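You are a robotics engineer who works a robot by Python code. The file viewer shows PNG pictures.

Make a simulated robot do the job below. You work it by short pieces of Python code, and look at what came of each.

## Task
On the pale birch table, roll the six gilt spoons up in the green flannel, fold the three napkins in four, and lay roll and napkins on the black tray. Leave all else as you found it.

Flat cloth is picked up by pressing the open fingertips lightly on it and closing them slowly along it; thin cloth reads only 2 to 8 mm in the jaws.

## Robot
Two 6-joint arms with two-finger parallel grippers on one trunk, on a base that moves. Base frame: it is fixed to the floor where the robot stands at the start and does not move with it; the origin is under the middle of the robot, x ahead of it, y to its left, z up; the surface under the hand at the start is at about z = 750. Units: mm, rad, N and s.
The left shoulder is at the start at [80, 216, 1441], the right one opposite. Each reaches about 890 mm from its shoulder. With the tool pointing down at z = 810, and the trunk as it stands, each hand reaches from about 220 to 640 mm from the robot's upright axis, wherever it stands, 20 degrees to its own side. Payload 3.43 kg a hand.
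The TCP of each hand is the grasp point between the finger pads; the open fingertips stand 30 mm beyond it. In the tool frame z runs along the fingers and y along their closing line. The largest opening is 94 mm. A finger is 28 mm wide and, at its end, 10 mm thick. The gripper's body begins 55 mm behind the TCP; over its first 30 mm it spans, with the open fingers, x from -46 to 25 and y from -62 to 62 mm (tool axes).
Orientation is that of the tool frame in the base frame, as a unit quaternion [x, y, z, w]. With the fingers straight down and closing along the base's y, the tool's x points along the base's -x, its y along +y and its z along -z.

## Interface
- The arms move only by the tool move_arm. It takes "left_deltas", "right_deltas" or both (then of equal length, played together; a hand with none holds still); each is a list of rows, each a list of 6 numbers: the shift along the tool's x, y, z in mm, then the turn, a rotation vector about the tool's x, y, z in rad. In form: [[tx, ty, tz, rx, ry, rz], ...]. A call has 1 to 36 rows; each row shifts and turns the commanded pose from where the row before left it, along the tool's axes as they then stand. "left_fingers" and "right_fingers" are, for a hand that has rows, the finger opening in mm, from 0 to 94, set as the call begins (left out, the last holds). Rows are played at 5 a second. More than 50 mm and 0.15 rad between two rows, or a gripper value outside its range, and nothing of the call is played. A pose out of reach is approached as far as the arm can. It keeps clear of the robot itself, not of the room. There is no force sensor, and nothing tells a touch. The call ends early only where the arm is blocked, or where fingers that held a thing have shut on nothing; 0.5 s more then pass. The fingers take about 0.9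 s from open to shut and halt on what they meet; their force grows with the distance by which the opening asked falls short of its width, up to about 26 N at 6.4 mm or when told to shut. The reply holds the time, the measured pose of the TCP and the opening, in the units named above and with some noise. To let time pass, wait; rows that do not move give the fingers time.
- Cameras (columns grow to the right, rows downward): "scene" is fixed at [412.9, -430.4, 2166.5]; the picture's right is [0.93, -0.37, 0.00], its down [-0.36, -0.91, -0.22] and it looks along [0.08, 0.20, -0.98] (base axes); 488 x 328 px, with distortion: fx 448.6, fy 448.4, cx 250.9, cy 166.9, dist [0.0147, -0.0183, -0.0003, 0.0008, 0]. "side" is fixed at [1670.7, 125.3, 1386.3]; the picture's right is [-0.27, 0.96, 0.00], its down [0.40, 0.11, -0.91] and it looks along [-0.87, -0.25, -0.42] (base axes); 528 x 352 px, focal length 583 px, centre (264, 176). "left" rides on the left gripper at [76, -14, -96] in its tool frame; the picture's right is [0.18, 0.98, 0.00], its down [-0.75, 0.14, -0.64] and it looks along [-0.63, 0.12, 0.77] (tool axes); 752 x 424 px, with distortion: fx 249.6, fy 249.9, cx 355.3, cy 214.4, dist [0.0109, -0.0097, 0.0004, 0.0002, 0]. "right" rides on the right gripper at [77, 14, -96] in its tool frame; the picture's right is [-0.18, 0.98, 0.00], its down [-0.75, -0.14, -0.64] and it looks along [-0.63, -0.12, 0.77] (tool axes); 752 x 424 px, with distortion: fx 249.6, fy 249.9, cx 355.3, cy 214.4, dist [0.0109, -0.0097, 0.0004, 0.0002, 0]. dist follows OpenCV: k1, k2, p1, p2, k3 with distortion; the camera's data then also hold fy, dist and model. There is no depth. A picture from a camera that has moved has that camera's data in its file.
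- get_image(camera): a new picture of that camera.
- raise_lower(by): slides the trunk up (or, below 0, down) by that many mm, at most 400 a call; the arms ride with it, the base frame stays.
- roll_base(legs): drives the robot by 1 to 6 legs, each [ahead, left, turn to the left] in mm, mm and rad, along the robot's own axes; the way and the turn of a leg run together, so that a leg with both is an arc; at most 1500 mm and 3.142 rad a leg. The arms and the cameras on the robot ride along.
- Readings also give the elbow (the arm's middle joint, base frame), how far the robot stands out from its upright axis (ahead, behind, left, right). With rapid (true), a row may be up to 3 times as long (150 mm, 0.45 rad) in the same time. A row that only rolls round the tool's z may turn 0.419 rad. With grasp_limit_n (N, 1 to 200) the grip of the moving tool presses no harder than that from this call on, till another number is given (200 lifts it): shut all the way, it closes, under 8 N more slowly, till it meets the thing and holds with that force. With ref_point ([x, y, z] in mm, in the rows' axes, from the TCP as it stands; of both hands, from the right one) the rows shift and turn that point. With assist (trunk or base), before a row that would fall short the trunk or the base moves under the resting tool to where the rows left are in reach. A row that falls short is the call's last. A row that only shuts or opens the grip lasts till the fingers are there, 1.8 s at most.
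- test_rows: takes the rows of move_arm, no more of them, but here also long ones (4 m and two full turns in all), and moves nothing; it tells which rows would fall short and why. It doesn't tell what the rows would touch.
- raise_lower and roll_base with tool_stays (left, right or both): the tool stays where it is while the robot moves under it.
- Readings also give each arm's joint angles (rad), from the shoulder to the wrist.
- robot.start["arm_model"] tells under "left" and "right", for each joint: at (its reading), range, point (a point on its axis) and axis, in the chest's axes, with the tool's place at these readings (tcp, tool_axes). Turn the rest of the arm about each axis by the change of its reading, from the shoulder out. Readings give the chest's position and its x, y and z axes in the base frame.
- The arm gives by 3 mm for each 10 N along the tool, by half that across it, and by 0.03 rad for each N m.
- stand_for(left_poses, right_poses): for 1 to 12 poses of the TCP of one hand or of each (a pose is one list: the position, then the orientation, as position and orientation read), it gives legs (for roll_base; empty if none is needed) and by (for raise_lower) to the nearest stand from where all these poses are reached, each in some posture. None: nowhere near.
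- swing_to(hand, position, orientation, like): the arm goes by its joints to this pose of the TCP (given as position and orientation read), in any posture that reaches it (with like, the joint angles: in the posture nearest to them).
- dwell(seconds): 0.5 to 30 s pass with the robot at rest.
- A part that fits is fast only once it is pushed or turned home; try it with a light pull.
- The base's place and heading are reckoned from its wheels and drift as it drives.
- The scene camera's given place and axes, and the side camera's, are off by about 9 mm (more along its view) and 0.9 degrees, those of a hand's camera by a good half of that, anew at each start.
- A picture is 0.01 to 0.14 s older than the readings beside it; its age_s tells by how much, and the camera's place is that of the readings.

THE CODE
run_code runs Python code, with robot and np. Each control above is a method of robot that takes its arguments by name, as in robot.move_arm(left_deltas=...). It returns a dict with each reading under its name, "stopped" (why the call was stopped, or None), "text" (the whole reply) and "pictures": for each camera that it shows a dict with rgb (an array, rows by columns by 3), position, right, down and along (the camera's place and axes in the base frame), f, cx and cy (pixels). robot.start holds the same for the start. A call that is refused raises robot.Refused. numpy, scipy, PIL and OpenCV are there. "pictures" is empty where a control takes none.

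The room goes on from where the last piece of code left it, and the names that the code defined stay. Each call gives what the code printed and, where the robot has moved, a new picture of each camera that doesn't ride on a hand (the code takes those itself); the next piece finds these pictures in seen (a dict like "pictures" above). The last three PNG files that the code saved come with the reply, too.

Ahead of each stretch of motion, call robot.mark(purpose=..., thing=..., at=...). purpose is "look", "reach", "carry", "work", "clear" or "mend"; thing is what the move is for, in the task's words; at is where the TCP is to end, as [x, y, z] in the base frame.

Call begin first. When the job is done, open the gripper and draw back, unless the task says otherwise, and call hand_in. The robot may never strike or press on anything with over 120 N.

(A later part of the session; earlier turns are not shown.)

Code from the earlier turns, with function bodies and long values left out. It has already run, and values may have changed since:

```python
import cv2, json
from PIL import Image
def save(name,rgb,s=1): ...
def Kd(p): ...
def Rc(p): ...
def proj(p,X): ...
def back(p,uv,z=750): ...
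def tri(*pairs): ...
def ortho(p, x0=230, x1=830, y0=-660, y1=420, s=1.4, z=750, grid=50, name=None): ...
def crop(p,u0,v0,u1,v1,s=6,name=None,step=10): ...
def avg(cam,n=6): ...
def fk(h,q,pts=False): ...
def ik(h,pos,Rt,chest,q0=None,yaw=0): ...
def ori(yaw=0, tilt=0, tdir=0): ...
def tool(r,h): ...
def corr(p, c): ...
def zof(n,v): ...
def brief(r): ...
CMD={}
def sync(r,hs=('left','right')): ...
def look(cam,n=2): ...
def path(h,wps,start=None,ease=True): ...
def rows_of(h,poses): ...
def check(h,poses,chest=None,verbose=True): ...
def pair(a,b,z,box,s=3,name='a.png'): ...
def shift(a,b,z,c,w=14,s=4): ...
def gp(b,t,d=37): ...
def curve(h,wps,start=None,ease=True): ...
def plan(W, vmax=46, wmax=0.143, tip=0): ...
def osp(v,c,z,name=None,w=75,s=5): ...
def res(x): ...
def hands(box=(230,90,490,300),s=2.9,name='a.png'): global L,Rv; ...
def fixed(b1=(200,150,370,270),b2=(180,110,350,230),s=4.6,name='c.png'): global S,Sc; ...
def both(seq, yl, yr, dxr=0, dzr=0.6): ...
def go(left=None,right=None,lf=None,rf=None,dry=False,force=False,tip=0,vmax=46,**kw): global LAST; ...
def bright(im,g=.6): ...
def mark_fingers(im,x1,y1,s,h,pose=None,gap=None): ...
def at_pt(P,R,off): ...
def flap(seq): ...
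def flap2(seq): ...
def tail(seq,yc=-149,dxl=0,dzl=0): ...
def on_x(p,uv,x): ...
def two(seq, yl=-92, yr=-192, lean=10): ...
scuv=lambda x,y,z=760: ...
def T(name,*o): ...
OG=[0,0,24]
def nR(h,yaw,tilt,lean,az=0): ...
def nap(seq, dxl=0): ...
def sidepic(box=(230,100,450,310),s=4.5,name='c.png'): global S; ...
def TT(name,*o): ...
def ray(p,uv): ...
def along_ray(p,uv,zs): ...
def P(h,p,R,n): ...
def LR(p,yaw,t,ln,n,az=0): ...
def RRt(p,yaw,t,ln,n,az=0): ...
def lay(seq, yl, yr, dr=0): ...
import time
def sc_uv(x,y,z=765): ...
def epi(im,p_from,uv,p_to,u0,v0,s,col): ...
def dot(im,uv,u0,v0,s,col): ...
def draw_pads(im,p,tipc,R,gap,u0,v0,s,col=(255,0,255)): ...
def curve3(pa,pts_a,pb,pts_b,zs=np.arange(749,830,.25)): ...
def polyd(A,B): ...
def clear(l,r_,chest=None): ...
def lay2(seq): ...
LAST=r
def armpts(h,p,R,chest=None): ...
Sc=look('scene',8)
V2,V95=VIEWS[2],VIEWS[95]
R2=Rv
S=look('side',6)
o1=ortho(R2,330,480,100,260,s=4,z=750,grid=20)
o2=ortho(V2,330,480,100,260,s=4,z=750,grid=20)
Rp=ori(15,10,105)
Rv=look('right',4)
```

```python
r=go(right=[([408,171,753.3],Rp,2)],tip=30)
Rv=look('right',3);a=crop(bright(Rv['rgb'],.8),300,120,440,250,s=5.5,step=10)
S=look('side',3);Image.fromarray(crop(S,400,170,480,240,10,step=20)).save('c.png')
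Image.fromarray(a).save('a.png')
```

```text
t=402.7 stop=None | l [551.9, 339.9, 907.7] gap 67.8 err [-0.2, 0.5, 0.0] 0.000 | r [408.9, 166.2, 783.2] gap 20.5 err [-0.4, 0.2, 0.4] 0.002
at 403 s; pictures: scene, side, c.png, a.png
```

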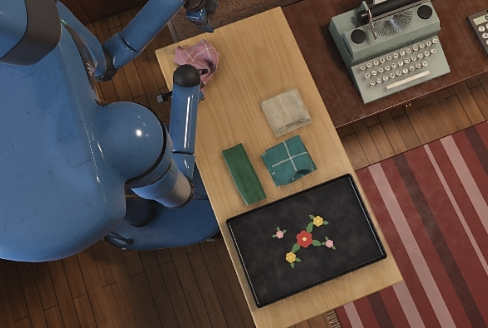

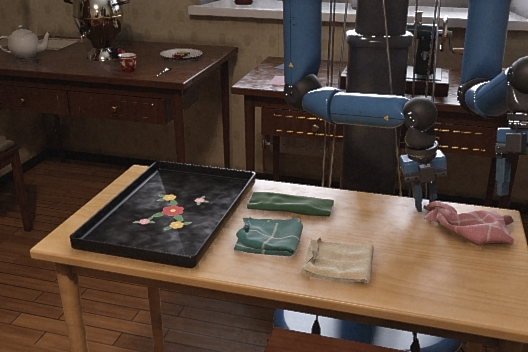

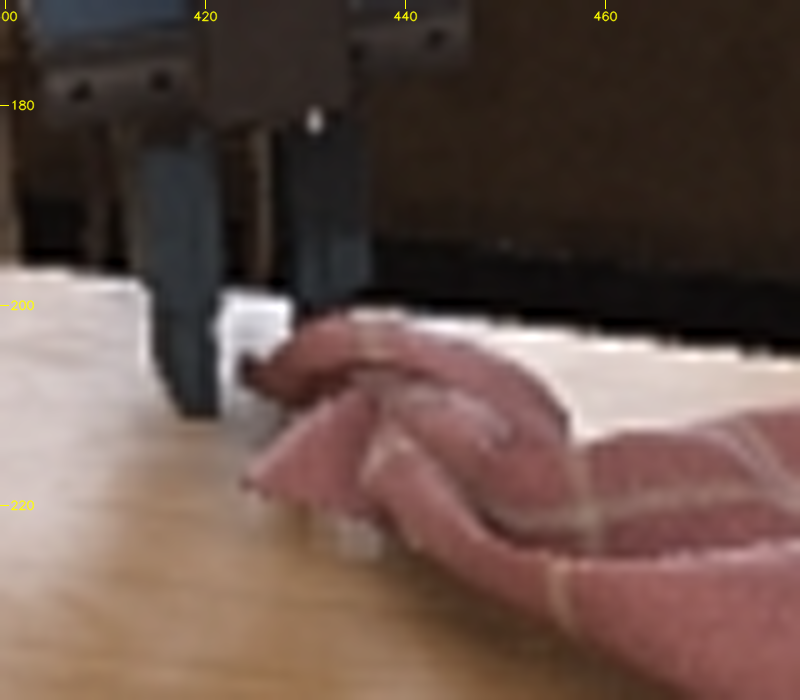

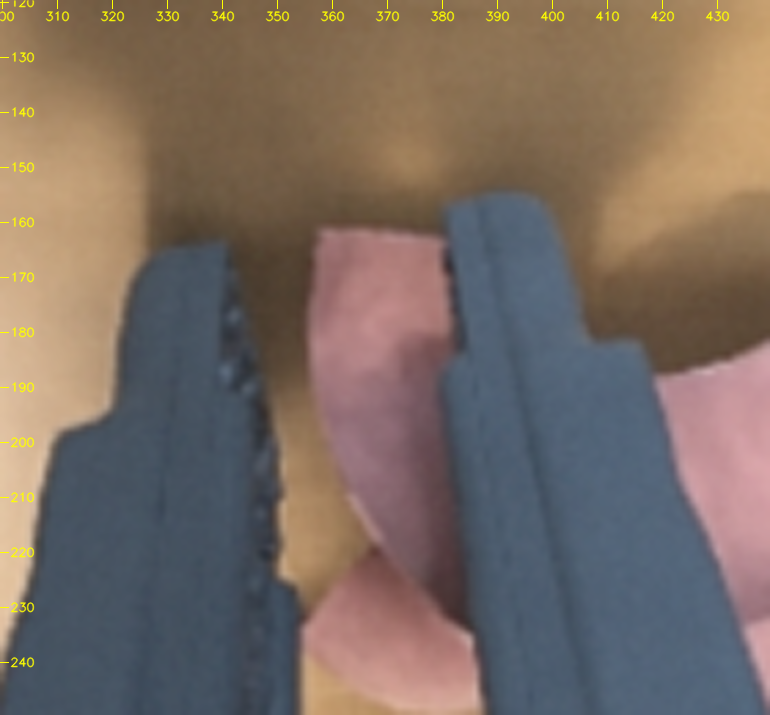

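```python
Rp=ori(15,42,105)
r=go(right=[([407.5,171.5,761],ori(15,27,105),2),([406.5,176,764.3],Rp,3)],rf=19,tip=30)
Rv=look('right',3);a=crop(bright(Rv['rgb'],.8),300,120,440,250,s=5.5,step=10)
S=look('side',3);Image.fromarray(crop(S,390,170,470,240,10,step=20)).save('c.png')
Image.fromarray(a).save('a.png')
```

```text
right rows 6 max step 4 turn 0.127 ik err 0.0 margin 0.50 dq 0.11 elbow z 977 [-0.57 -0.3   1.84  0.66 -1.19  0.42]
t=404.1 stop=None | l [551.8, 339.9, 907.7] gap 67.8 err [-0.3, 0.5, 0.0] 0.000 | r [411.2, 156.3, 787.3] gap 20.5 err [-0.5, -0.3, 0.7] 0.003
at 404 s; pictures: scene, side, c.png, a.png
```

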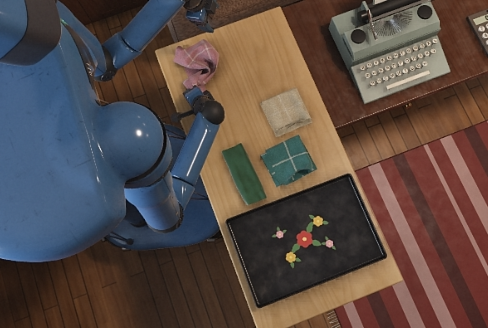

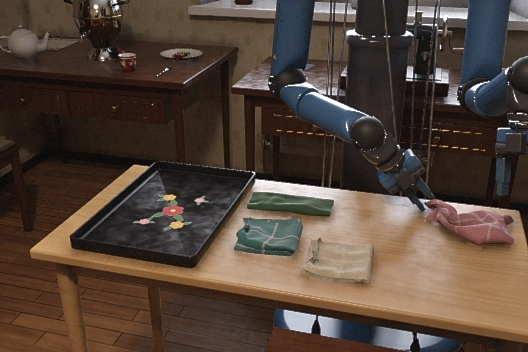

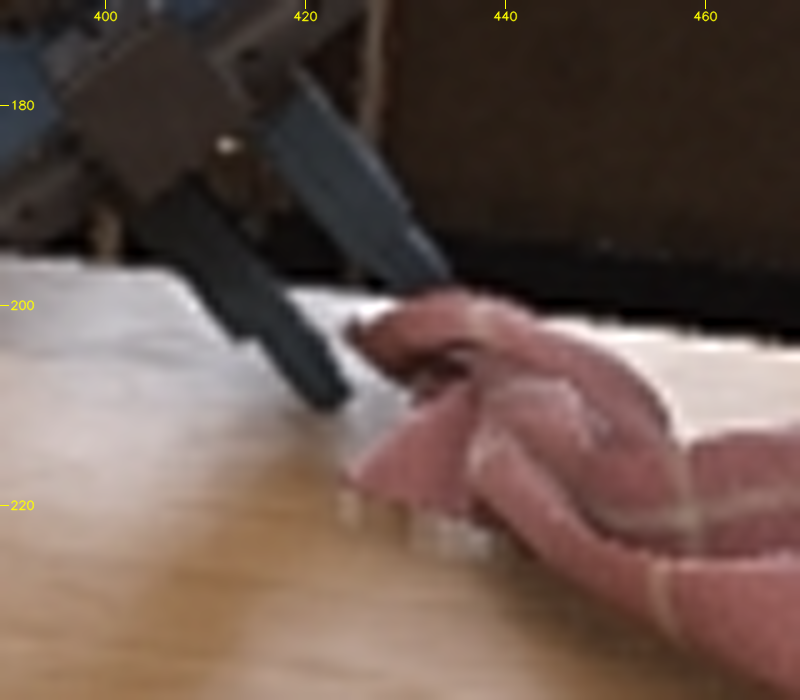

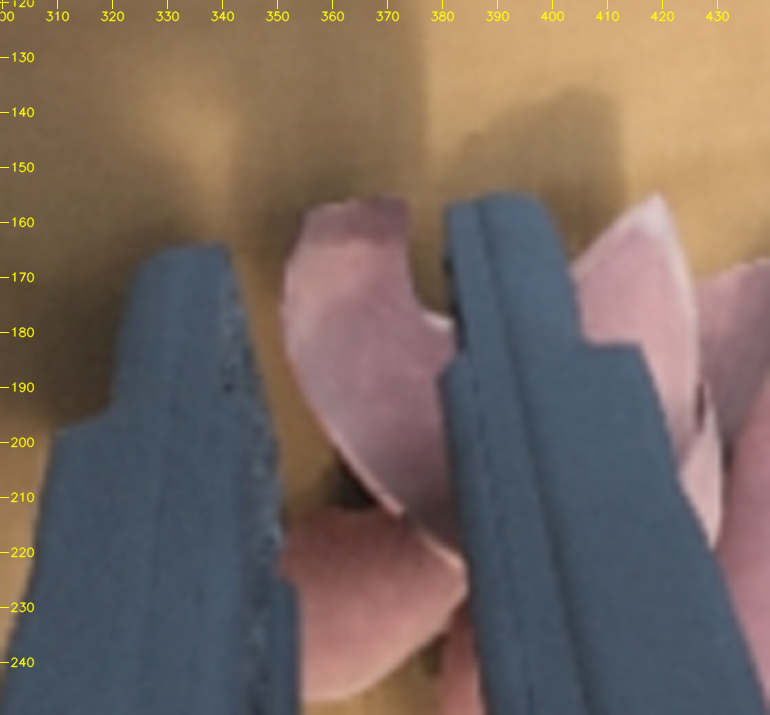

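```python
print(back(Rv,(355.5,158),766),back(Rv,(373,156),760),back(Rv,(351,178),767))
Rp=ori(15,46,105)
r=go(right=[([402,186,765.3],Rp,3)],tip=30)
Rv=look('right',3);a=crop(bright(Rv['rgb'],.8),300,120,440,250,s=5.5,step=10)
S=look('side',3);Image.fromarray(crop(S,390,170,470,240,10,step=20)).save('c.png')
Image.fromarray(a).save('a.png')
```

```text
[391.93620448 167.92904149 766.        ] [395.82905453 187.40135068 760.        ] [402.11351247 164.01353952 767.        ]
t=405.1 stop=None | l [551.9, 340.0, 907.6] gap 67.8 err [-0.2, 0.6, -0.1] 0.000 | r [406.9, 165.4, 785.8] gap 20.5 err [-0.7, 0.2, -0.3] 0.004
at 405 s; pictures: scene, side, c.png, a.png
```

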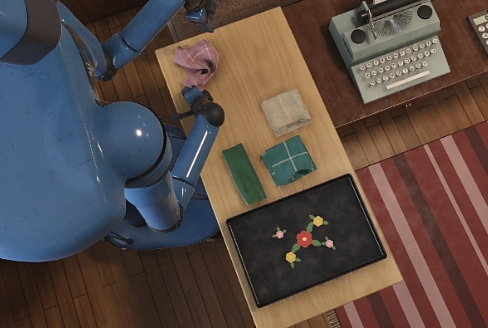

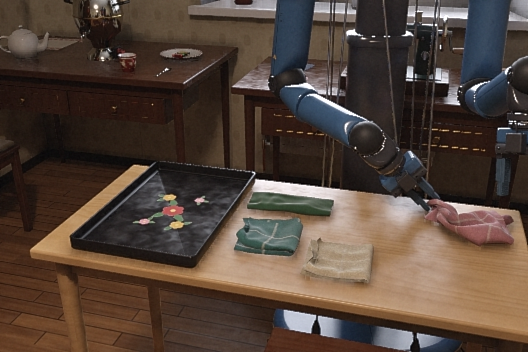

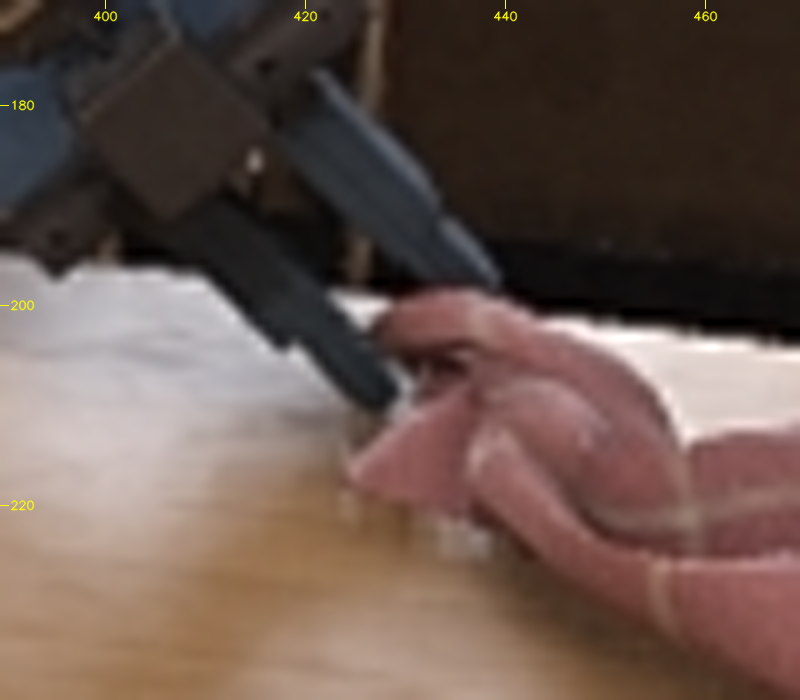

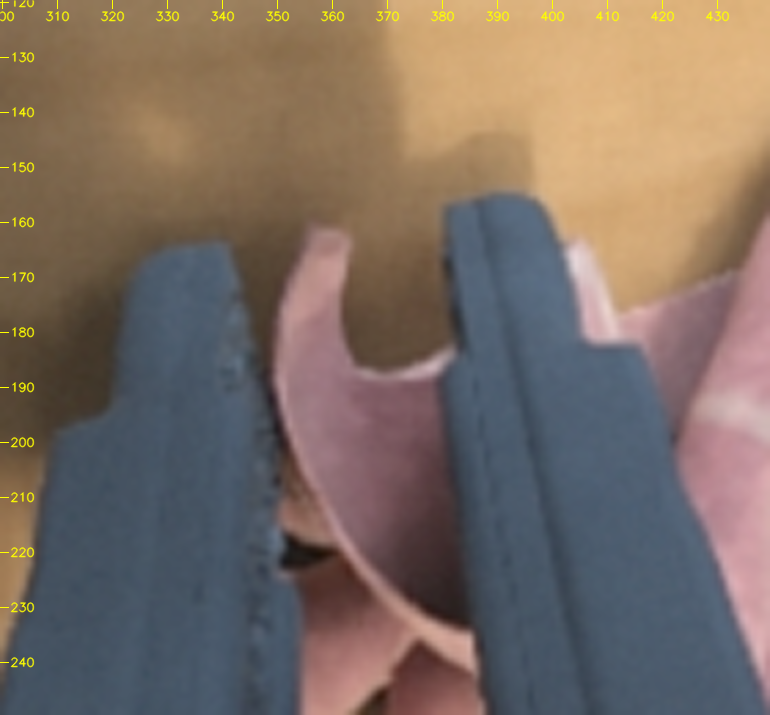

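```python
r=go(right=[([401.5,188,763],Rp,5)],rf=0,tip=30,grasp_limit_n=7.5)
Rv=look('right',3);a=crop(bright(Rv['rgb'],.8),300,120,440,250,s=5.5,step=10)
S=look('side',3);Image.fromarray(crop(S,390,170,470,240,10,step=20)).save('c.png')
Image.fromarray(a).save('a.png')
```

```text
t=407.5 stop=None | l [551.9, 339.9, 907.7] gap 67.8 err [-0.2, 0.5, 0.0] 0.000 | r [406.7, 166.7, 783.8] gap 1.8 err [-0.4, -0.5, -0.0] 0.004
at 408 s; pictures: scene, side, c.png, a.png
```

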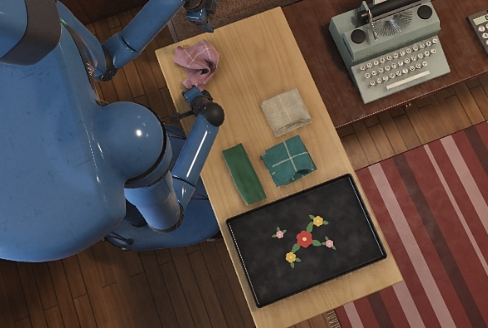

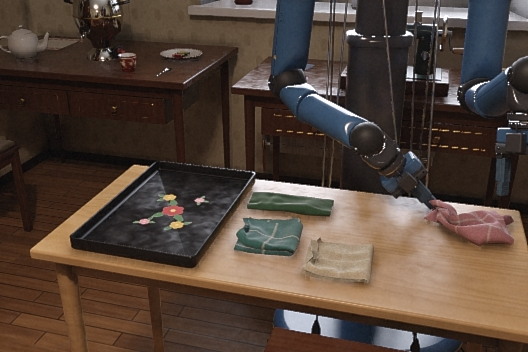

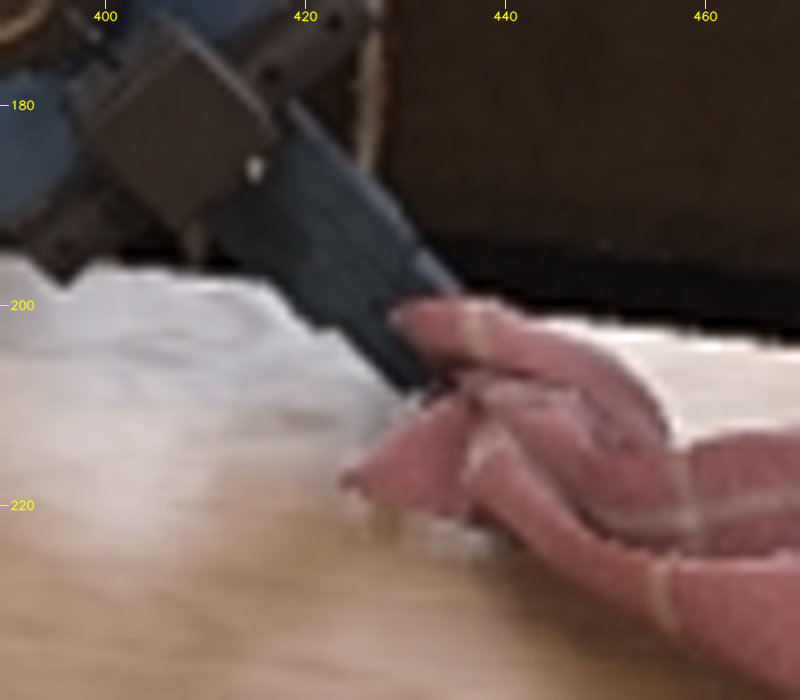

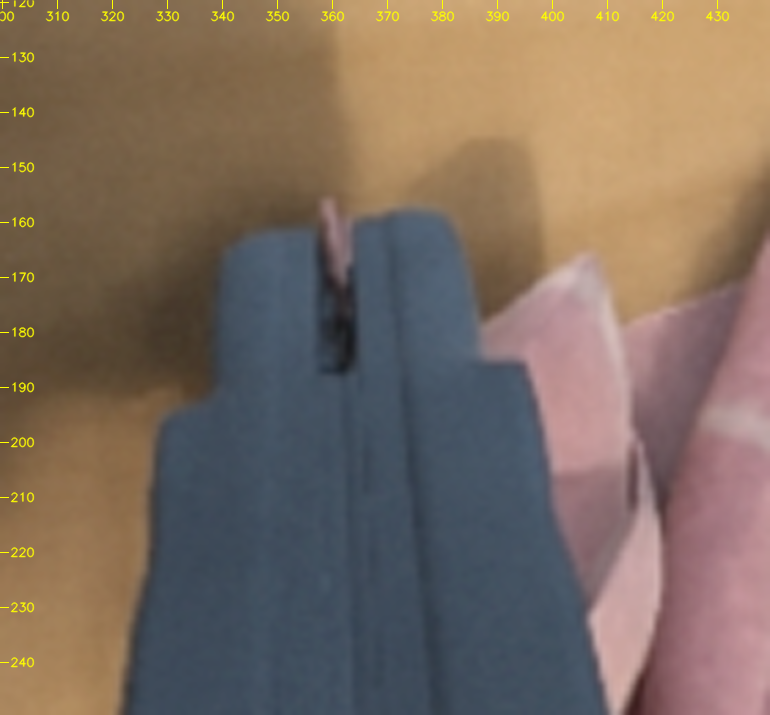

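```python
W=dict(right=[(at_pt([425,185,835],ori(35,30,85),OG),ori(35,30,85),4),RRt([520,180,960],62,38,0,5,20),RRt([630,190,1095],84,58,0,6,5),RRt([680,235,1145],90,66,0,6,-6)],
       left=[LR([565,355,890],45,22,0,4,14),LR([575,360,905],25,42,0,5,16),LR([580,340,920],8,62,0,6,20),LR([575,300,928],0,74,0,6,23)])
PP=go(**W,dry=True)
def pathclear(PP):
    out=[]
    for i in range(0,len(next(iter(PP.values()))),2):
        l=PP['left'][i] if 'left' in PP else CMD['left'];r_=PP['right'][i] if 'right' in PP else CMD['right']
        out.append(int(polyd(armpts('left',*l)[0],armpts('right',*r_)[0])))
    print(out)
pathclear(PP)
```

```text
left rows 25 max step 9 turn 0.091 ik err 0.2 margin 0.24 dq 0.17 elbow z 977 [-0.48 -0.42  2.1  -1.02 -0.74  1.08]
right rows 25 max step 31 turn 0.141 ik err 0.0 margin 0.26 dq 0.13 elbow z 977 [-0.89  0.5   1.86 -1.05 -1.65 -0.84]
25 rows: every row is in reach
[247, 235, 213, 195, 181, 171, 162, 162, 183, 203, 186, 168, 161]
at 408 s; pictures: scene, side
```

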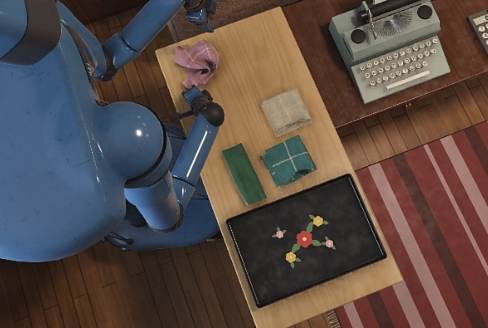

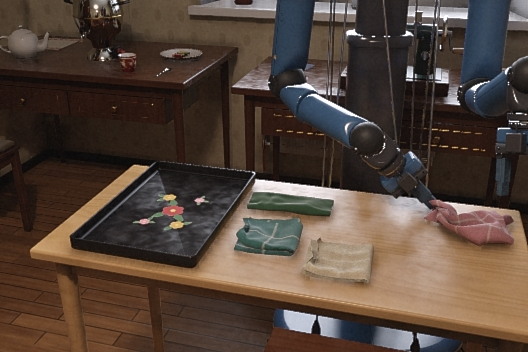

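```python
robot.mark(purpose='work',thing='pink napkin',at=[658,237,1155])
r=go(**W,lf=56)
time.sleep(1.5)
Rv=look('right',3);L=look('left',3)
Image.fromarray(np.hstack([bright(L['rgb'],.8),bright(Rv['rgb'],.8)])).save('a.png')
fixed(b1=(400,50,528,290),b2=(190,0,340,150),s=4)
S=look('side',4);Image.fromarray(crop(bright(S['rgb'],.8),410,50,528,290,s=4,step=20)).save('b.png')
```

```text
left rows 25 max step 9 turn 0.091 ik err 0.2 margin 0.24 dq 0.17 elbow z 977 [-0.48 -0.42  2.1  -1.02 -0.74  1.08]
right rows 25 max step 31 turn 0.141 ik err 0.0 margin 0.26 dq 0.13 elbow z 977 [-0.89  0.5   1.86 -1.05 -1.65 -0.84]
t=413.0 stop=None | l [553.7, 292.0, 934.7] gap 55.8 err [-0.1, 1.0, 0.1] 0.004 | r [657.1, 238.3, 1154.7] gap 1.8 err [-1.1, 1.0, -0.1] 0.003
at 415 s; pictures: scene, side, a.png, c.png, b.png
```

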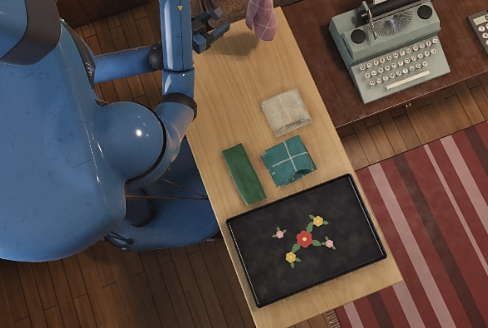

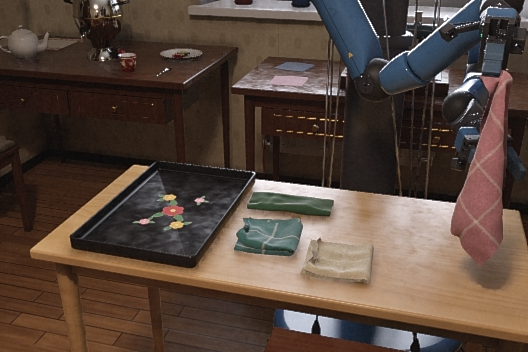

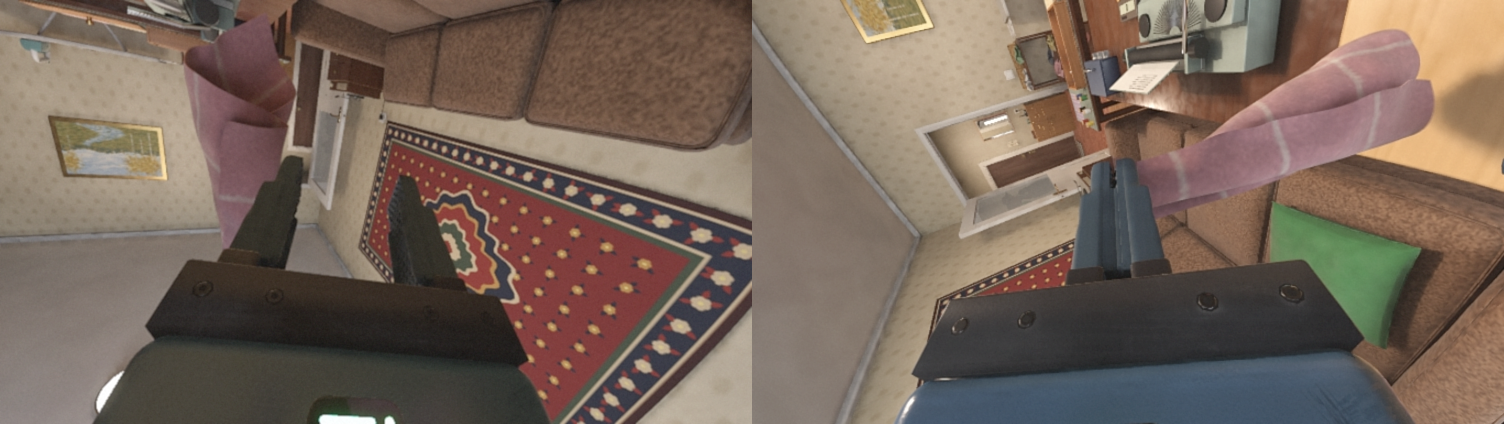

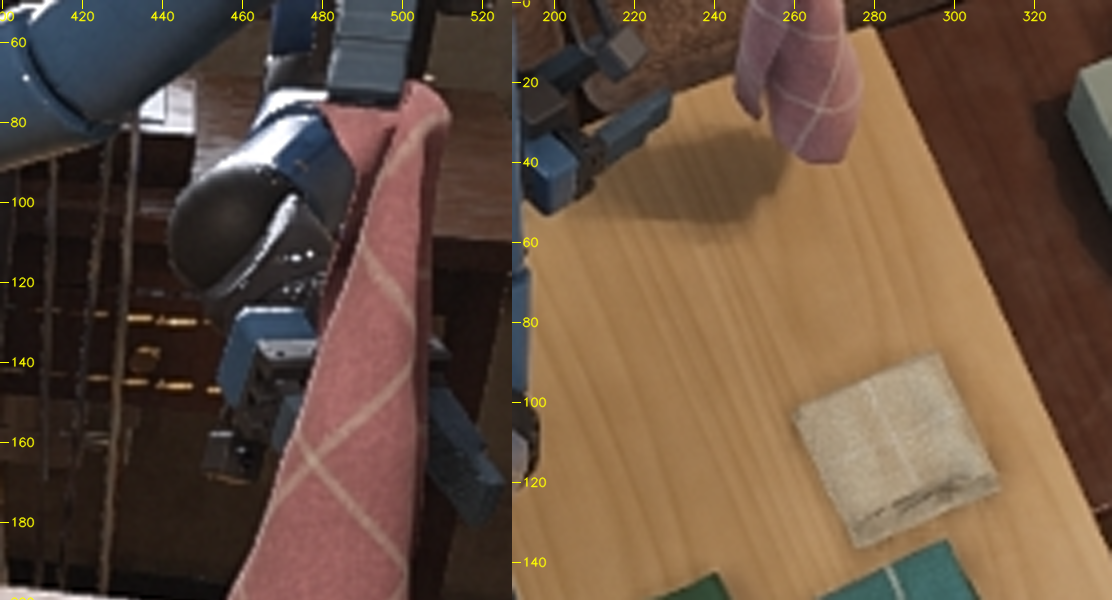

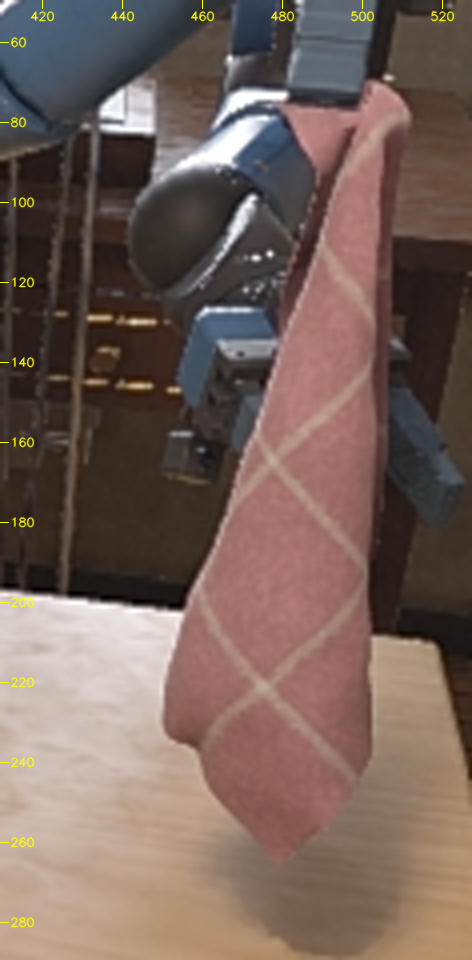

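```python
Rv=look('right',4);L=look('left',4);Sc=look('scene',4);S=look('side',3)
Image.fromarray(crop(bright(L['rgb'],.65),170,0,320,260,s=4,step=20)).save('a.png')
Image.fromarray(crop(bright(Rv['rgb'],.8),370,10,700,230,s=4,step=20)).save('b.png')
Image.fromarray(crop(bright(Sc['rgb'],.7),225,0,295,55,s=12,step=10)).save('c.png')
```

```text
at 415 s; pictures: a.png, b.png, c.png
```

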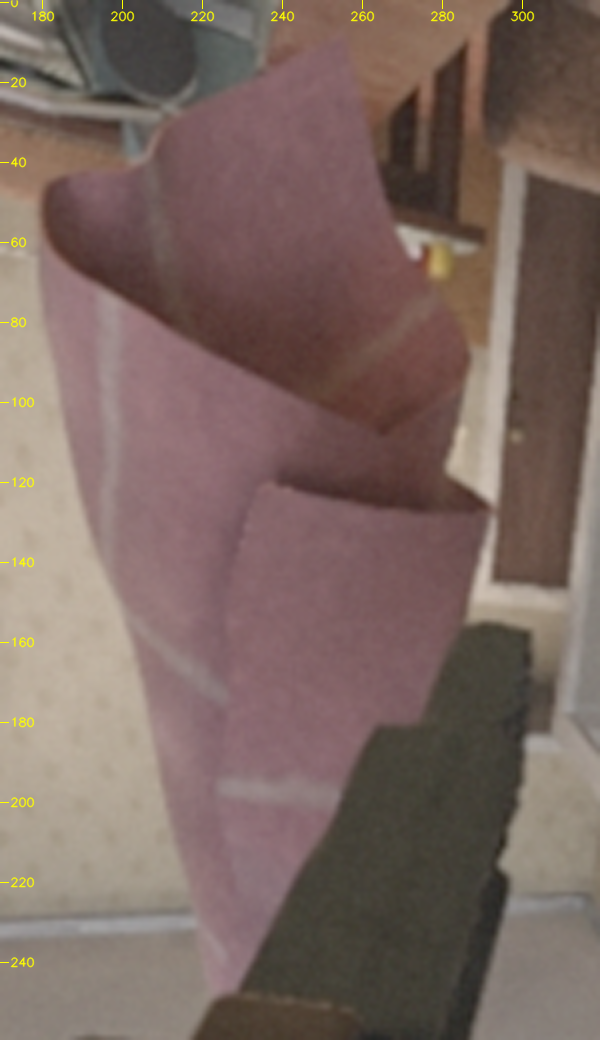

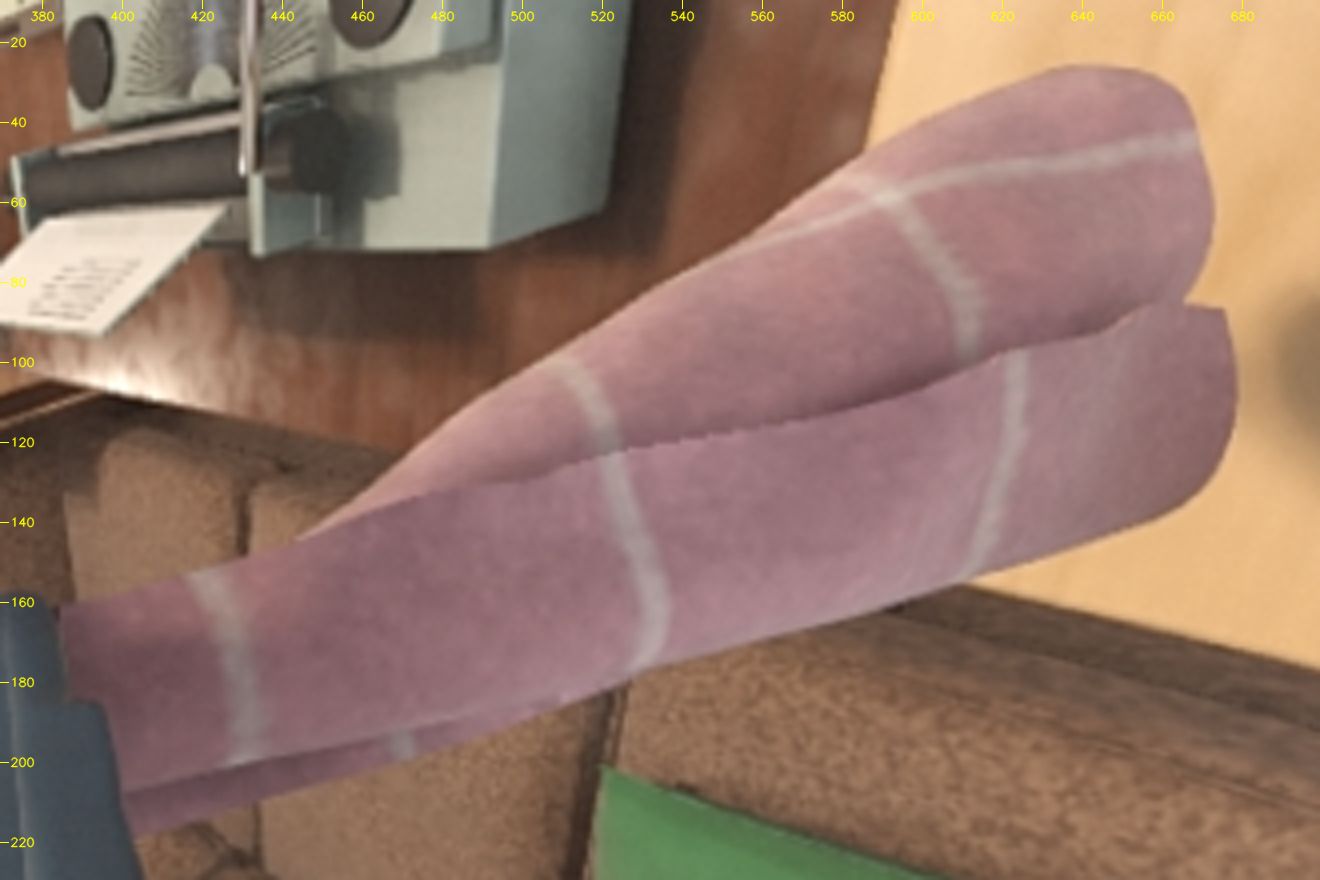

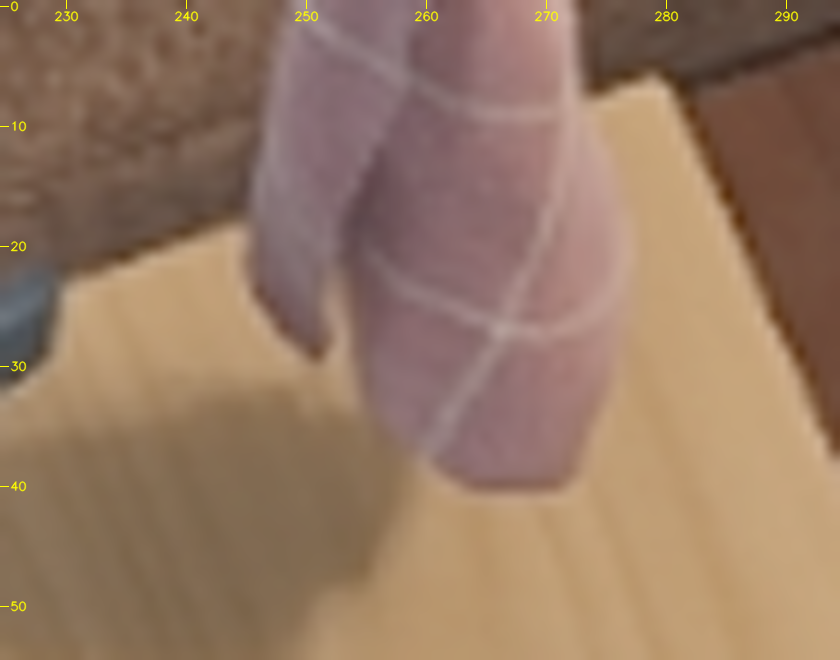

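```python
G=tool(LAST,'right')[0]+tool(LAST,'right')[1]@np.array(OG);print(G)
B=TT('outer corner',(L,(235,120.5)),(Rv,(675.5,86.5)),(Sc,(251,29.5)))
robot.mark(purpose='reach',thing='pink napkin',at=[560,262,930])
W=dict(right=[RRt([695,230,1145],32,66,0,9,-10)],left=[LR([572,258,922],0,75,0,9,22)])
pathclear(go(**W,dry=True))
r=go(**W)
time.sleep(1.5)
Rv=look('right',4);L=look('left',4);Sc=look('scene',4);S=look('side',3)
Image.fromarray(np.hstack([crop(bright(L['rgb'],.65),230,0,450,260,s=3.6,step=20),crop(bright(S['rgb'],.8),410,30,528,290,s=3.6,step=20)])).save('a.png')
Image.fromarray(cv2.resize(bright(Rv['rgb'],.8),None,fx=1.8,fy=1.8,interpolation=cv2.INTER_CUBIC)).save('b.png')
Image.fromarray(crop(bright(Sc['rgb'],.7),225,0,305,60,s=11,step=10)).save('c.png')
```

```text
[ 678.91385388  235.96119366 1144.96933898]
outer corner [654.1 244.8 908.4] res [1.8, 0.8, 0.4] d 238.0
left rows 10 max step 6 turn 0.003 ik err 0.1 margin 0.47 dq 0.02 elbow z 993 [-0.67 -0.4   2.05 -1.15 -0.87  1.23]
right rows 10 max step 2 turn 0.136 ik err 0.1 margin 0.34 dq 0.14 elbow z 1040 [-0.86  0.53  1.8  -1.08 -1.66  0.22]
10 rows: every row is in reach
[160, 155, 151, 146, 143]
left rows 10 max step 6 turn 0.003 ik err 0.1 margin 0.47 dq 0.02 elbow z 993 [-0.67 -0.4   2.05 -1.15 -0.87  1.23]
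right rows 10 max step 2 turn 0.136 ik err 0.1 margin 0.34 dq 0.14 elbow z 1040 [-0.86  0.53  1.8  -1.08 -1.66  0.22]
t=417.6 stop=None | l [550.1, 250.0, 927.9] gap 55.8 err [-0.4, 0.7, -0.3] 0.004 | r [672.3, 234.8, 1154.1] gap 1.8 err [-1.1, 1.0, -0.7] 0.004
at 419 s; pictures: scene, side, a.png, b.png, c.png
```

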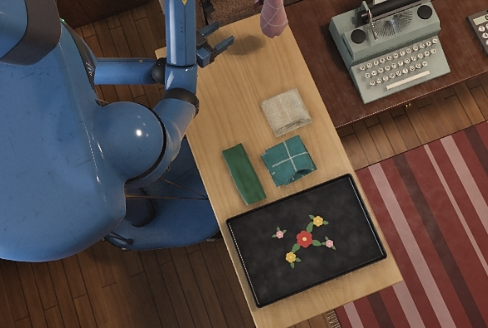

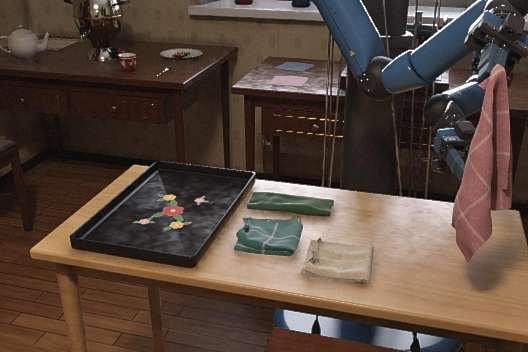

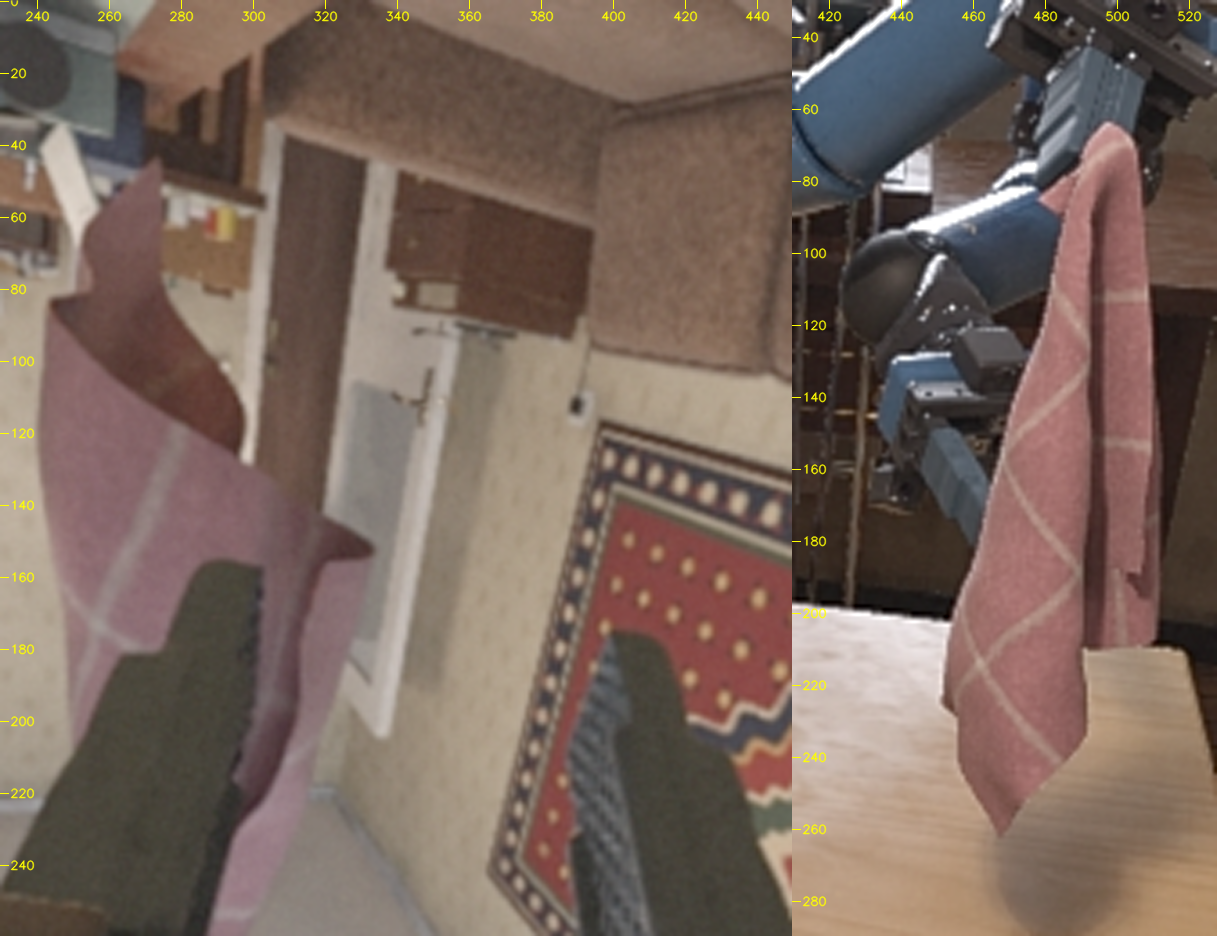

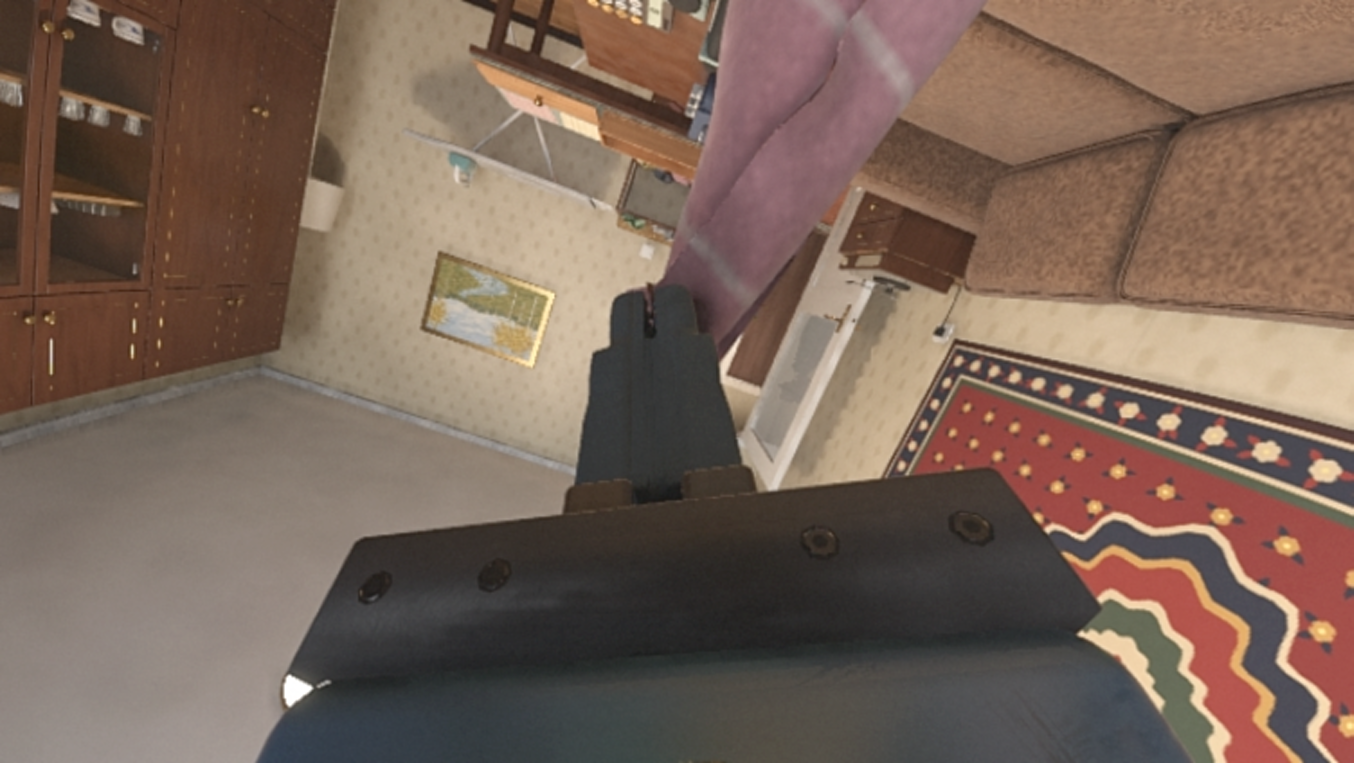

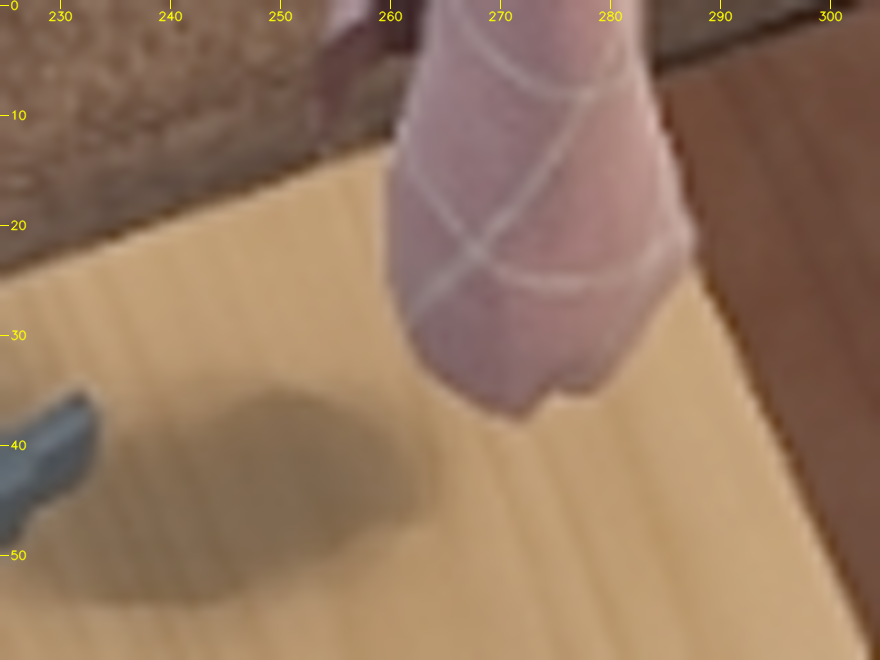

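```python
L=look('left',5);Sc=look('scene',6);S=look('side',4)
Image.fromarray(np.hstack([crop(bright(L['rgb'],.6),280,120,360,240,s=8,step=10),crop(bright(S['rgb'],.6),470,110,528,230,s=8,step=10)])).save('a.png')
Image.fromarray(crop(bright(Sc['rgb'],.6),240,0,280,30,s=22,step=5)).save('c.png')
G=tool(LAST,'right')[0]+tool(LAST,'right')[1]@np.array(OG)
TT('corner',(L,(318,156)),(Sc,(254,13)))
TT('loop',(L,(333.5,152)),(S,(510,208)))
```

```text
corner [679.2 277.9 931.9] res [2.8, 0.8] d 218.0
loop [710.8 301.8 929.3] res [2.4, 1.4] d 227.0
at 419 s; pictures: a.png, c.png
```

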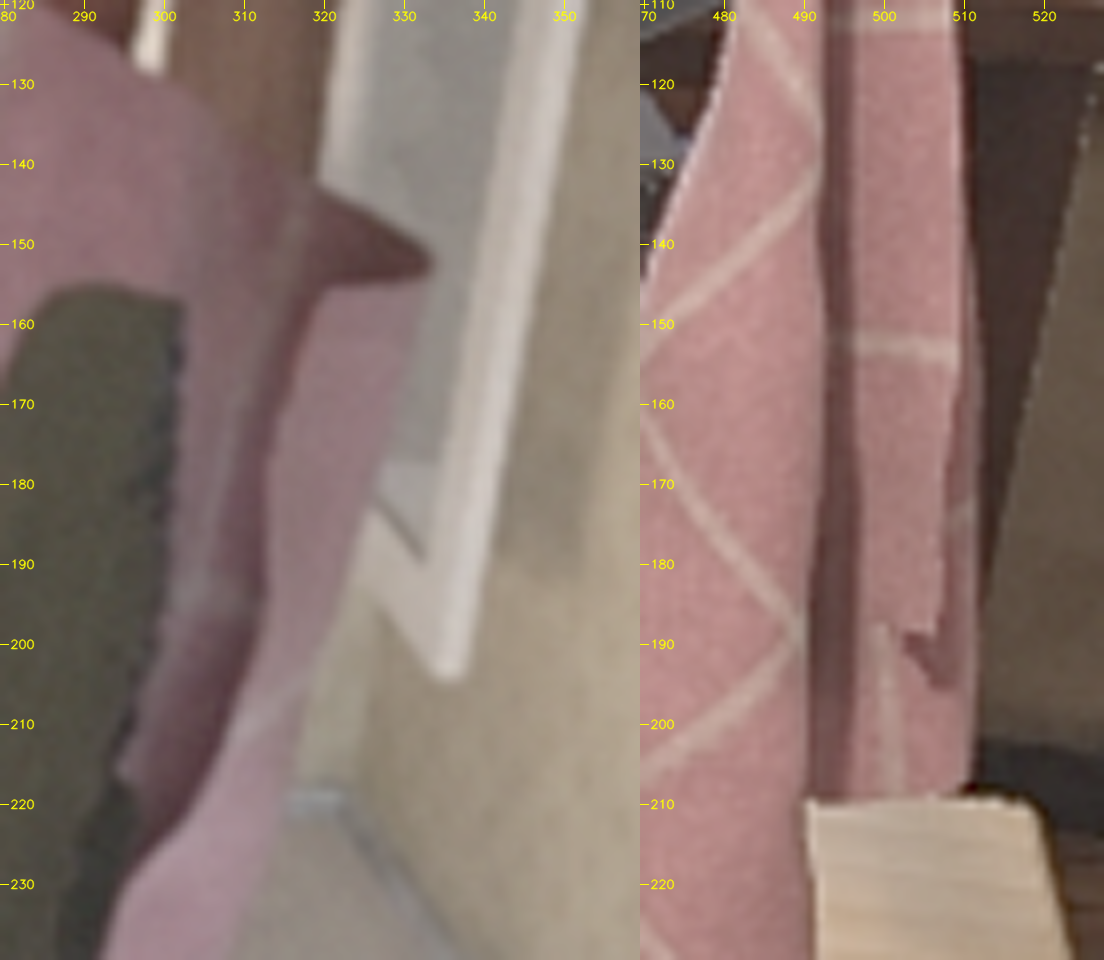

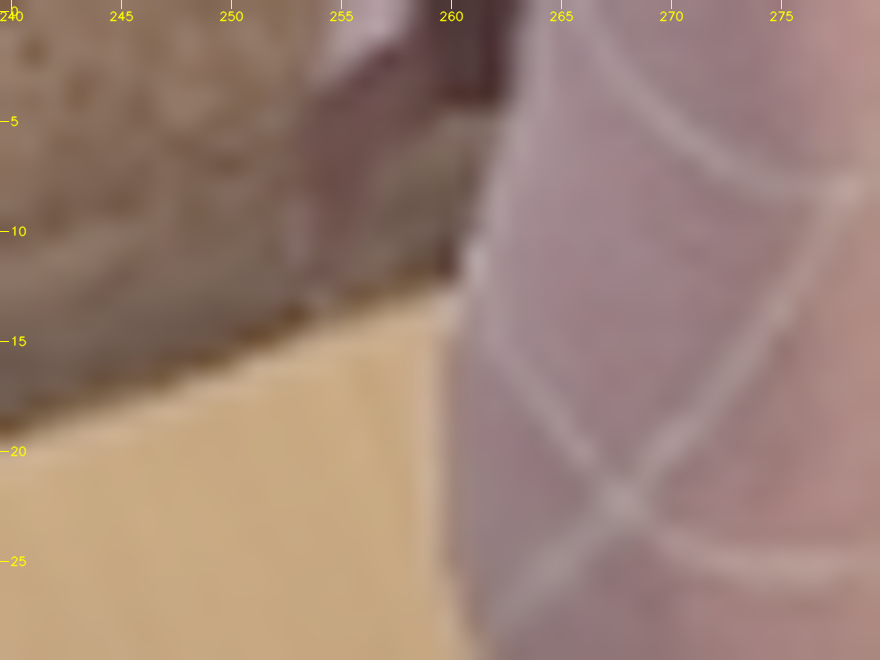

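```python
L1=L
Rl=nR('left',0,76,0,26);Bc=np.array([679,278,929.])
robot.mark(purpose='reach',thing='pink napkin',at=[672,274,940])
W=dict(left=[(Bc-18*Rl[:,2]-10*Rl[:,0],Rl,5)],tip=30)
pathclear(go(**W,dry=True))
r=go(**W,lf=36)
time.sleep(.5)
L=look('left',4);Sc=look('scene',5);S=look('side',4)
Image.fromarray(np.hstack([crop(bright(L['rgb'],.6),290,110,420,240,s=7,step=10),crop(bright(S['rgb'],.6),460,110,528,240,s=7,step=10)])).save('a.png')
Image.fromarray(crop(bright(Sc['rgb'],.6),230,0,280,40,s=18,step=5)).save('c.png')
```

```text
left rows 5 max step 27 turn 0.021 ik err 0.2 margin 0.53 dq 0.07 elbow z 977 [-0.55 -0.15  1.91 -1.07 -0.87  1.09]
5 rows: every row is in reach
[139, 130, 132]
t=420.6 stop=None | l [639.7, 259.1, 950.8] gap 35.8 err [0.4, 0.5, 0.5] 0.005 | r [672.4, 234.8, 1154.3] gap 1.8 err [-1.0, 1.0, -0.5] 0.006
at 421 s; pictures: scene, side, a.png, c.png
```

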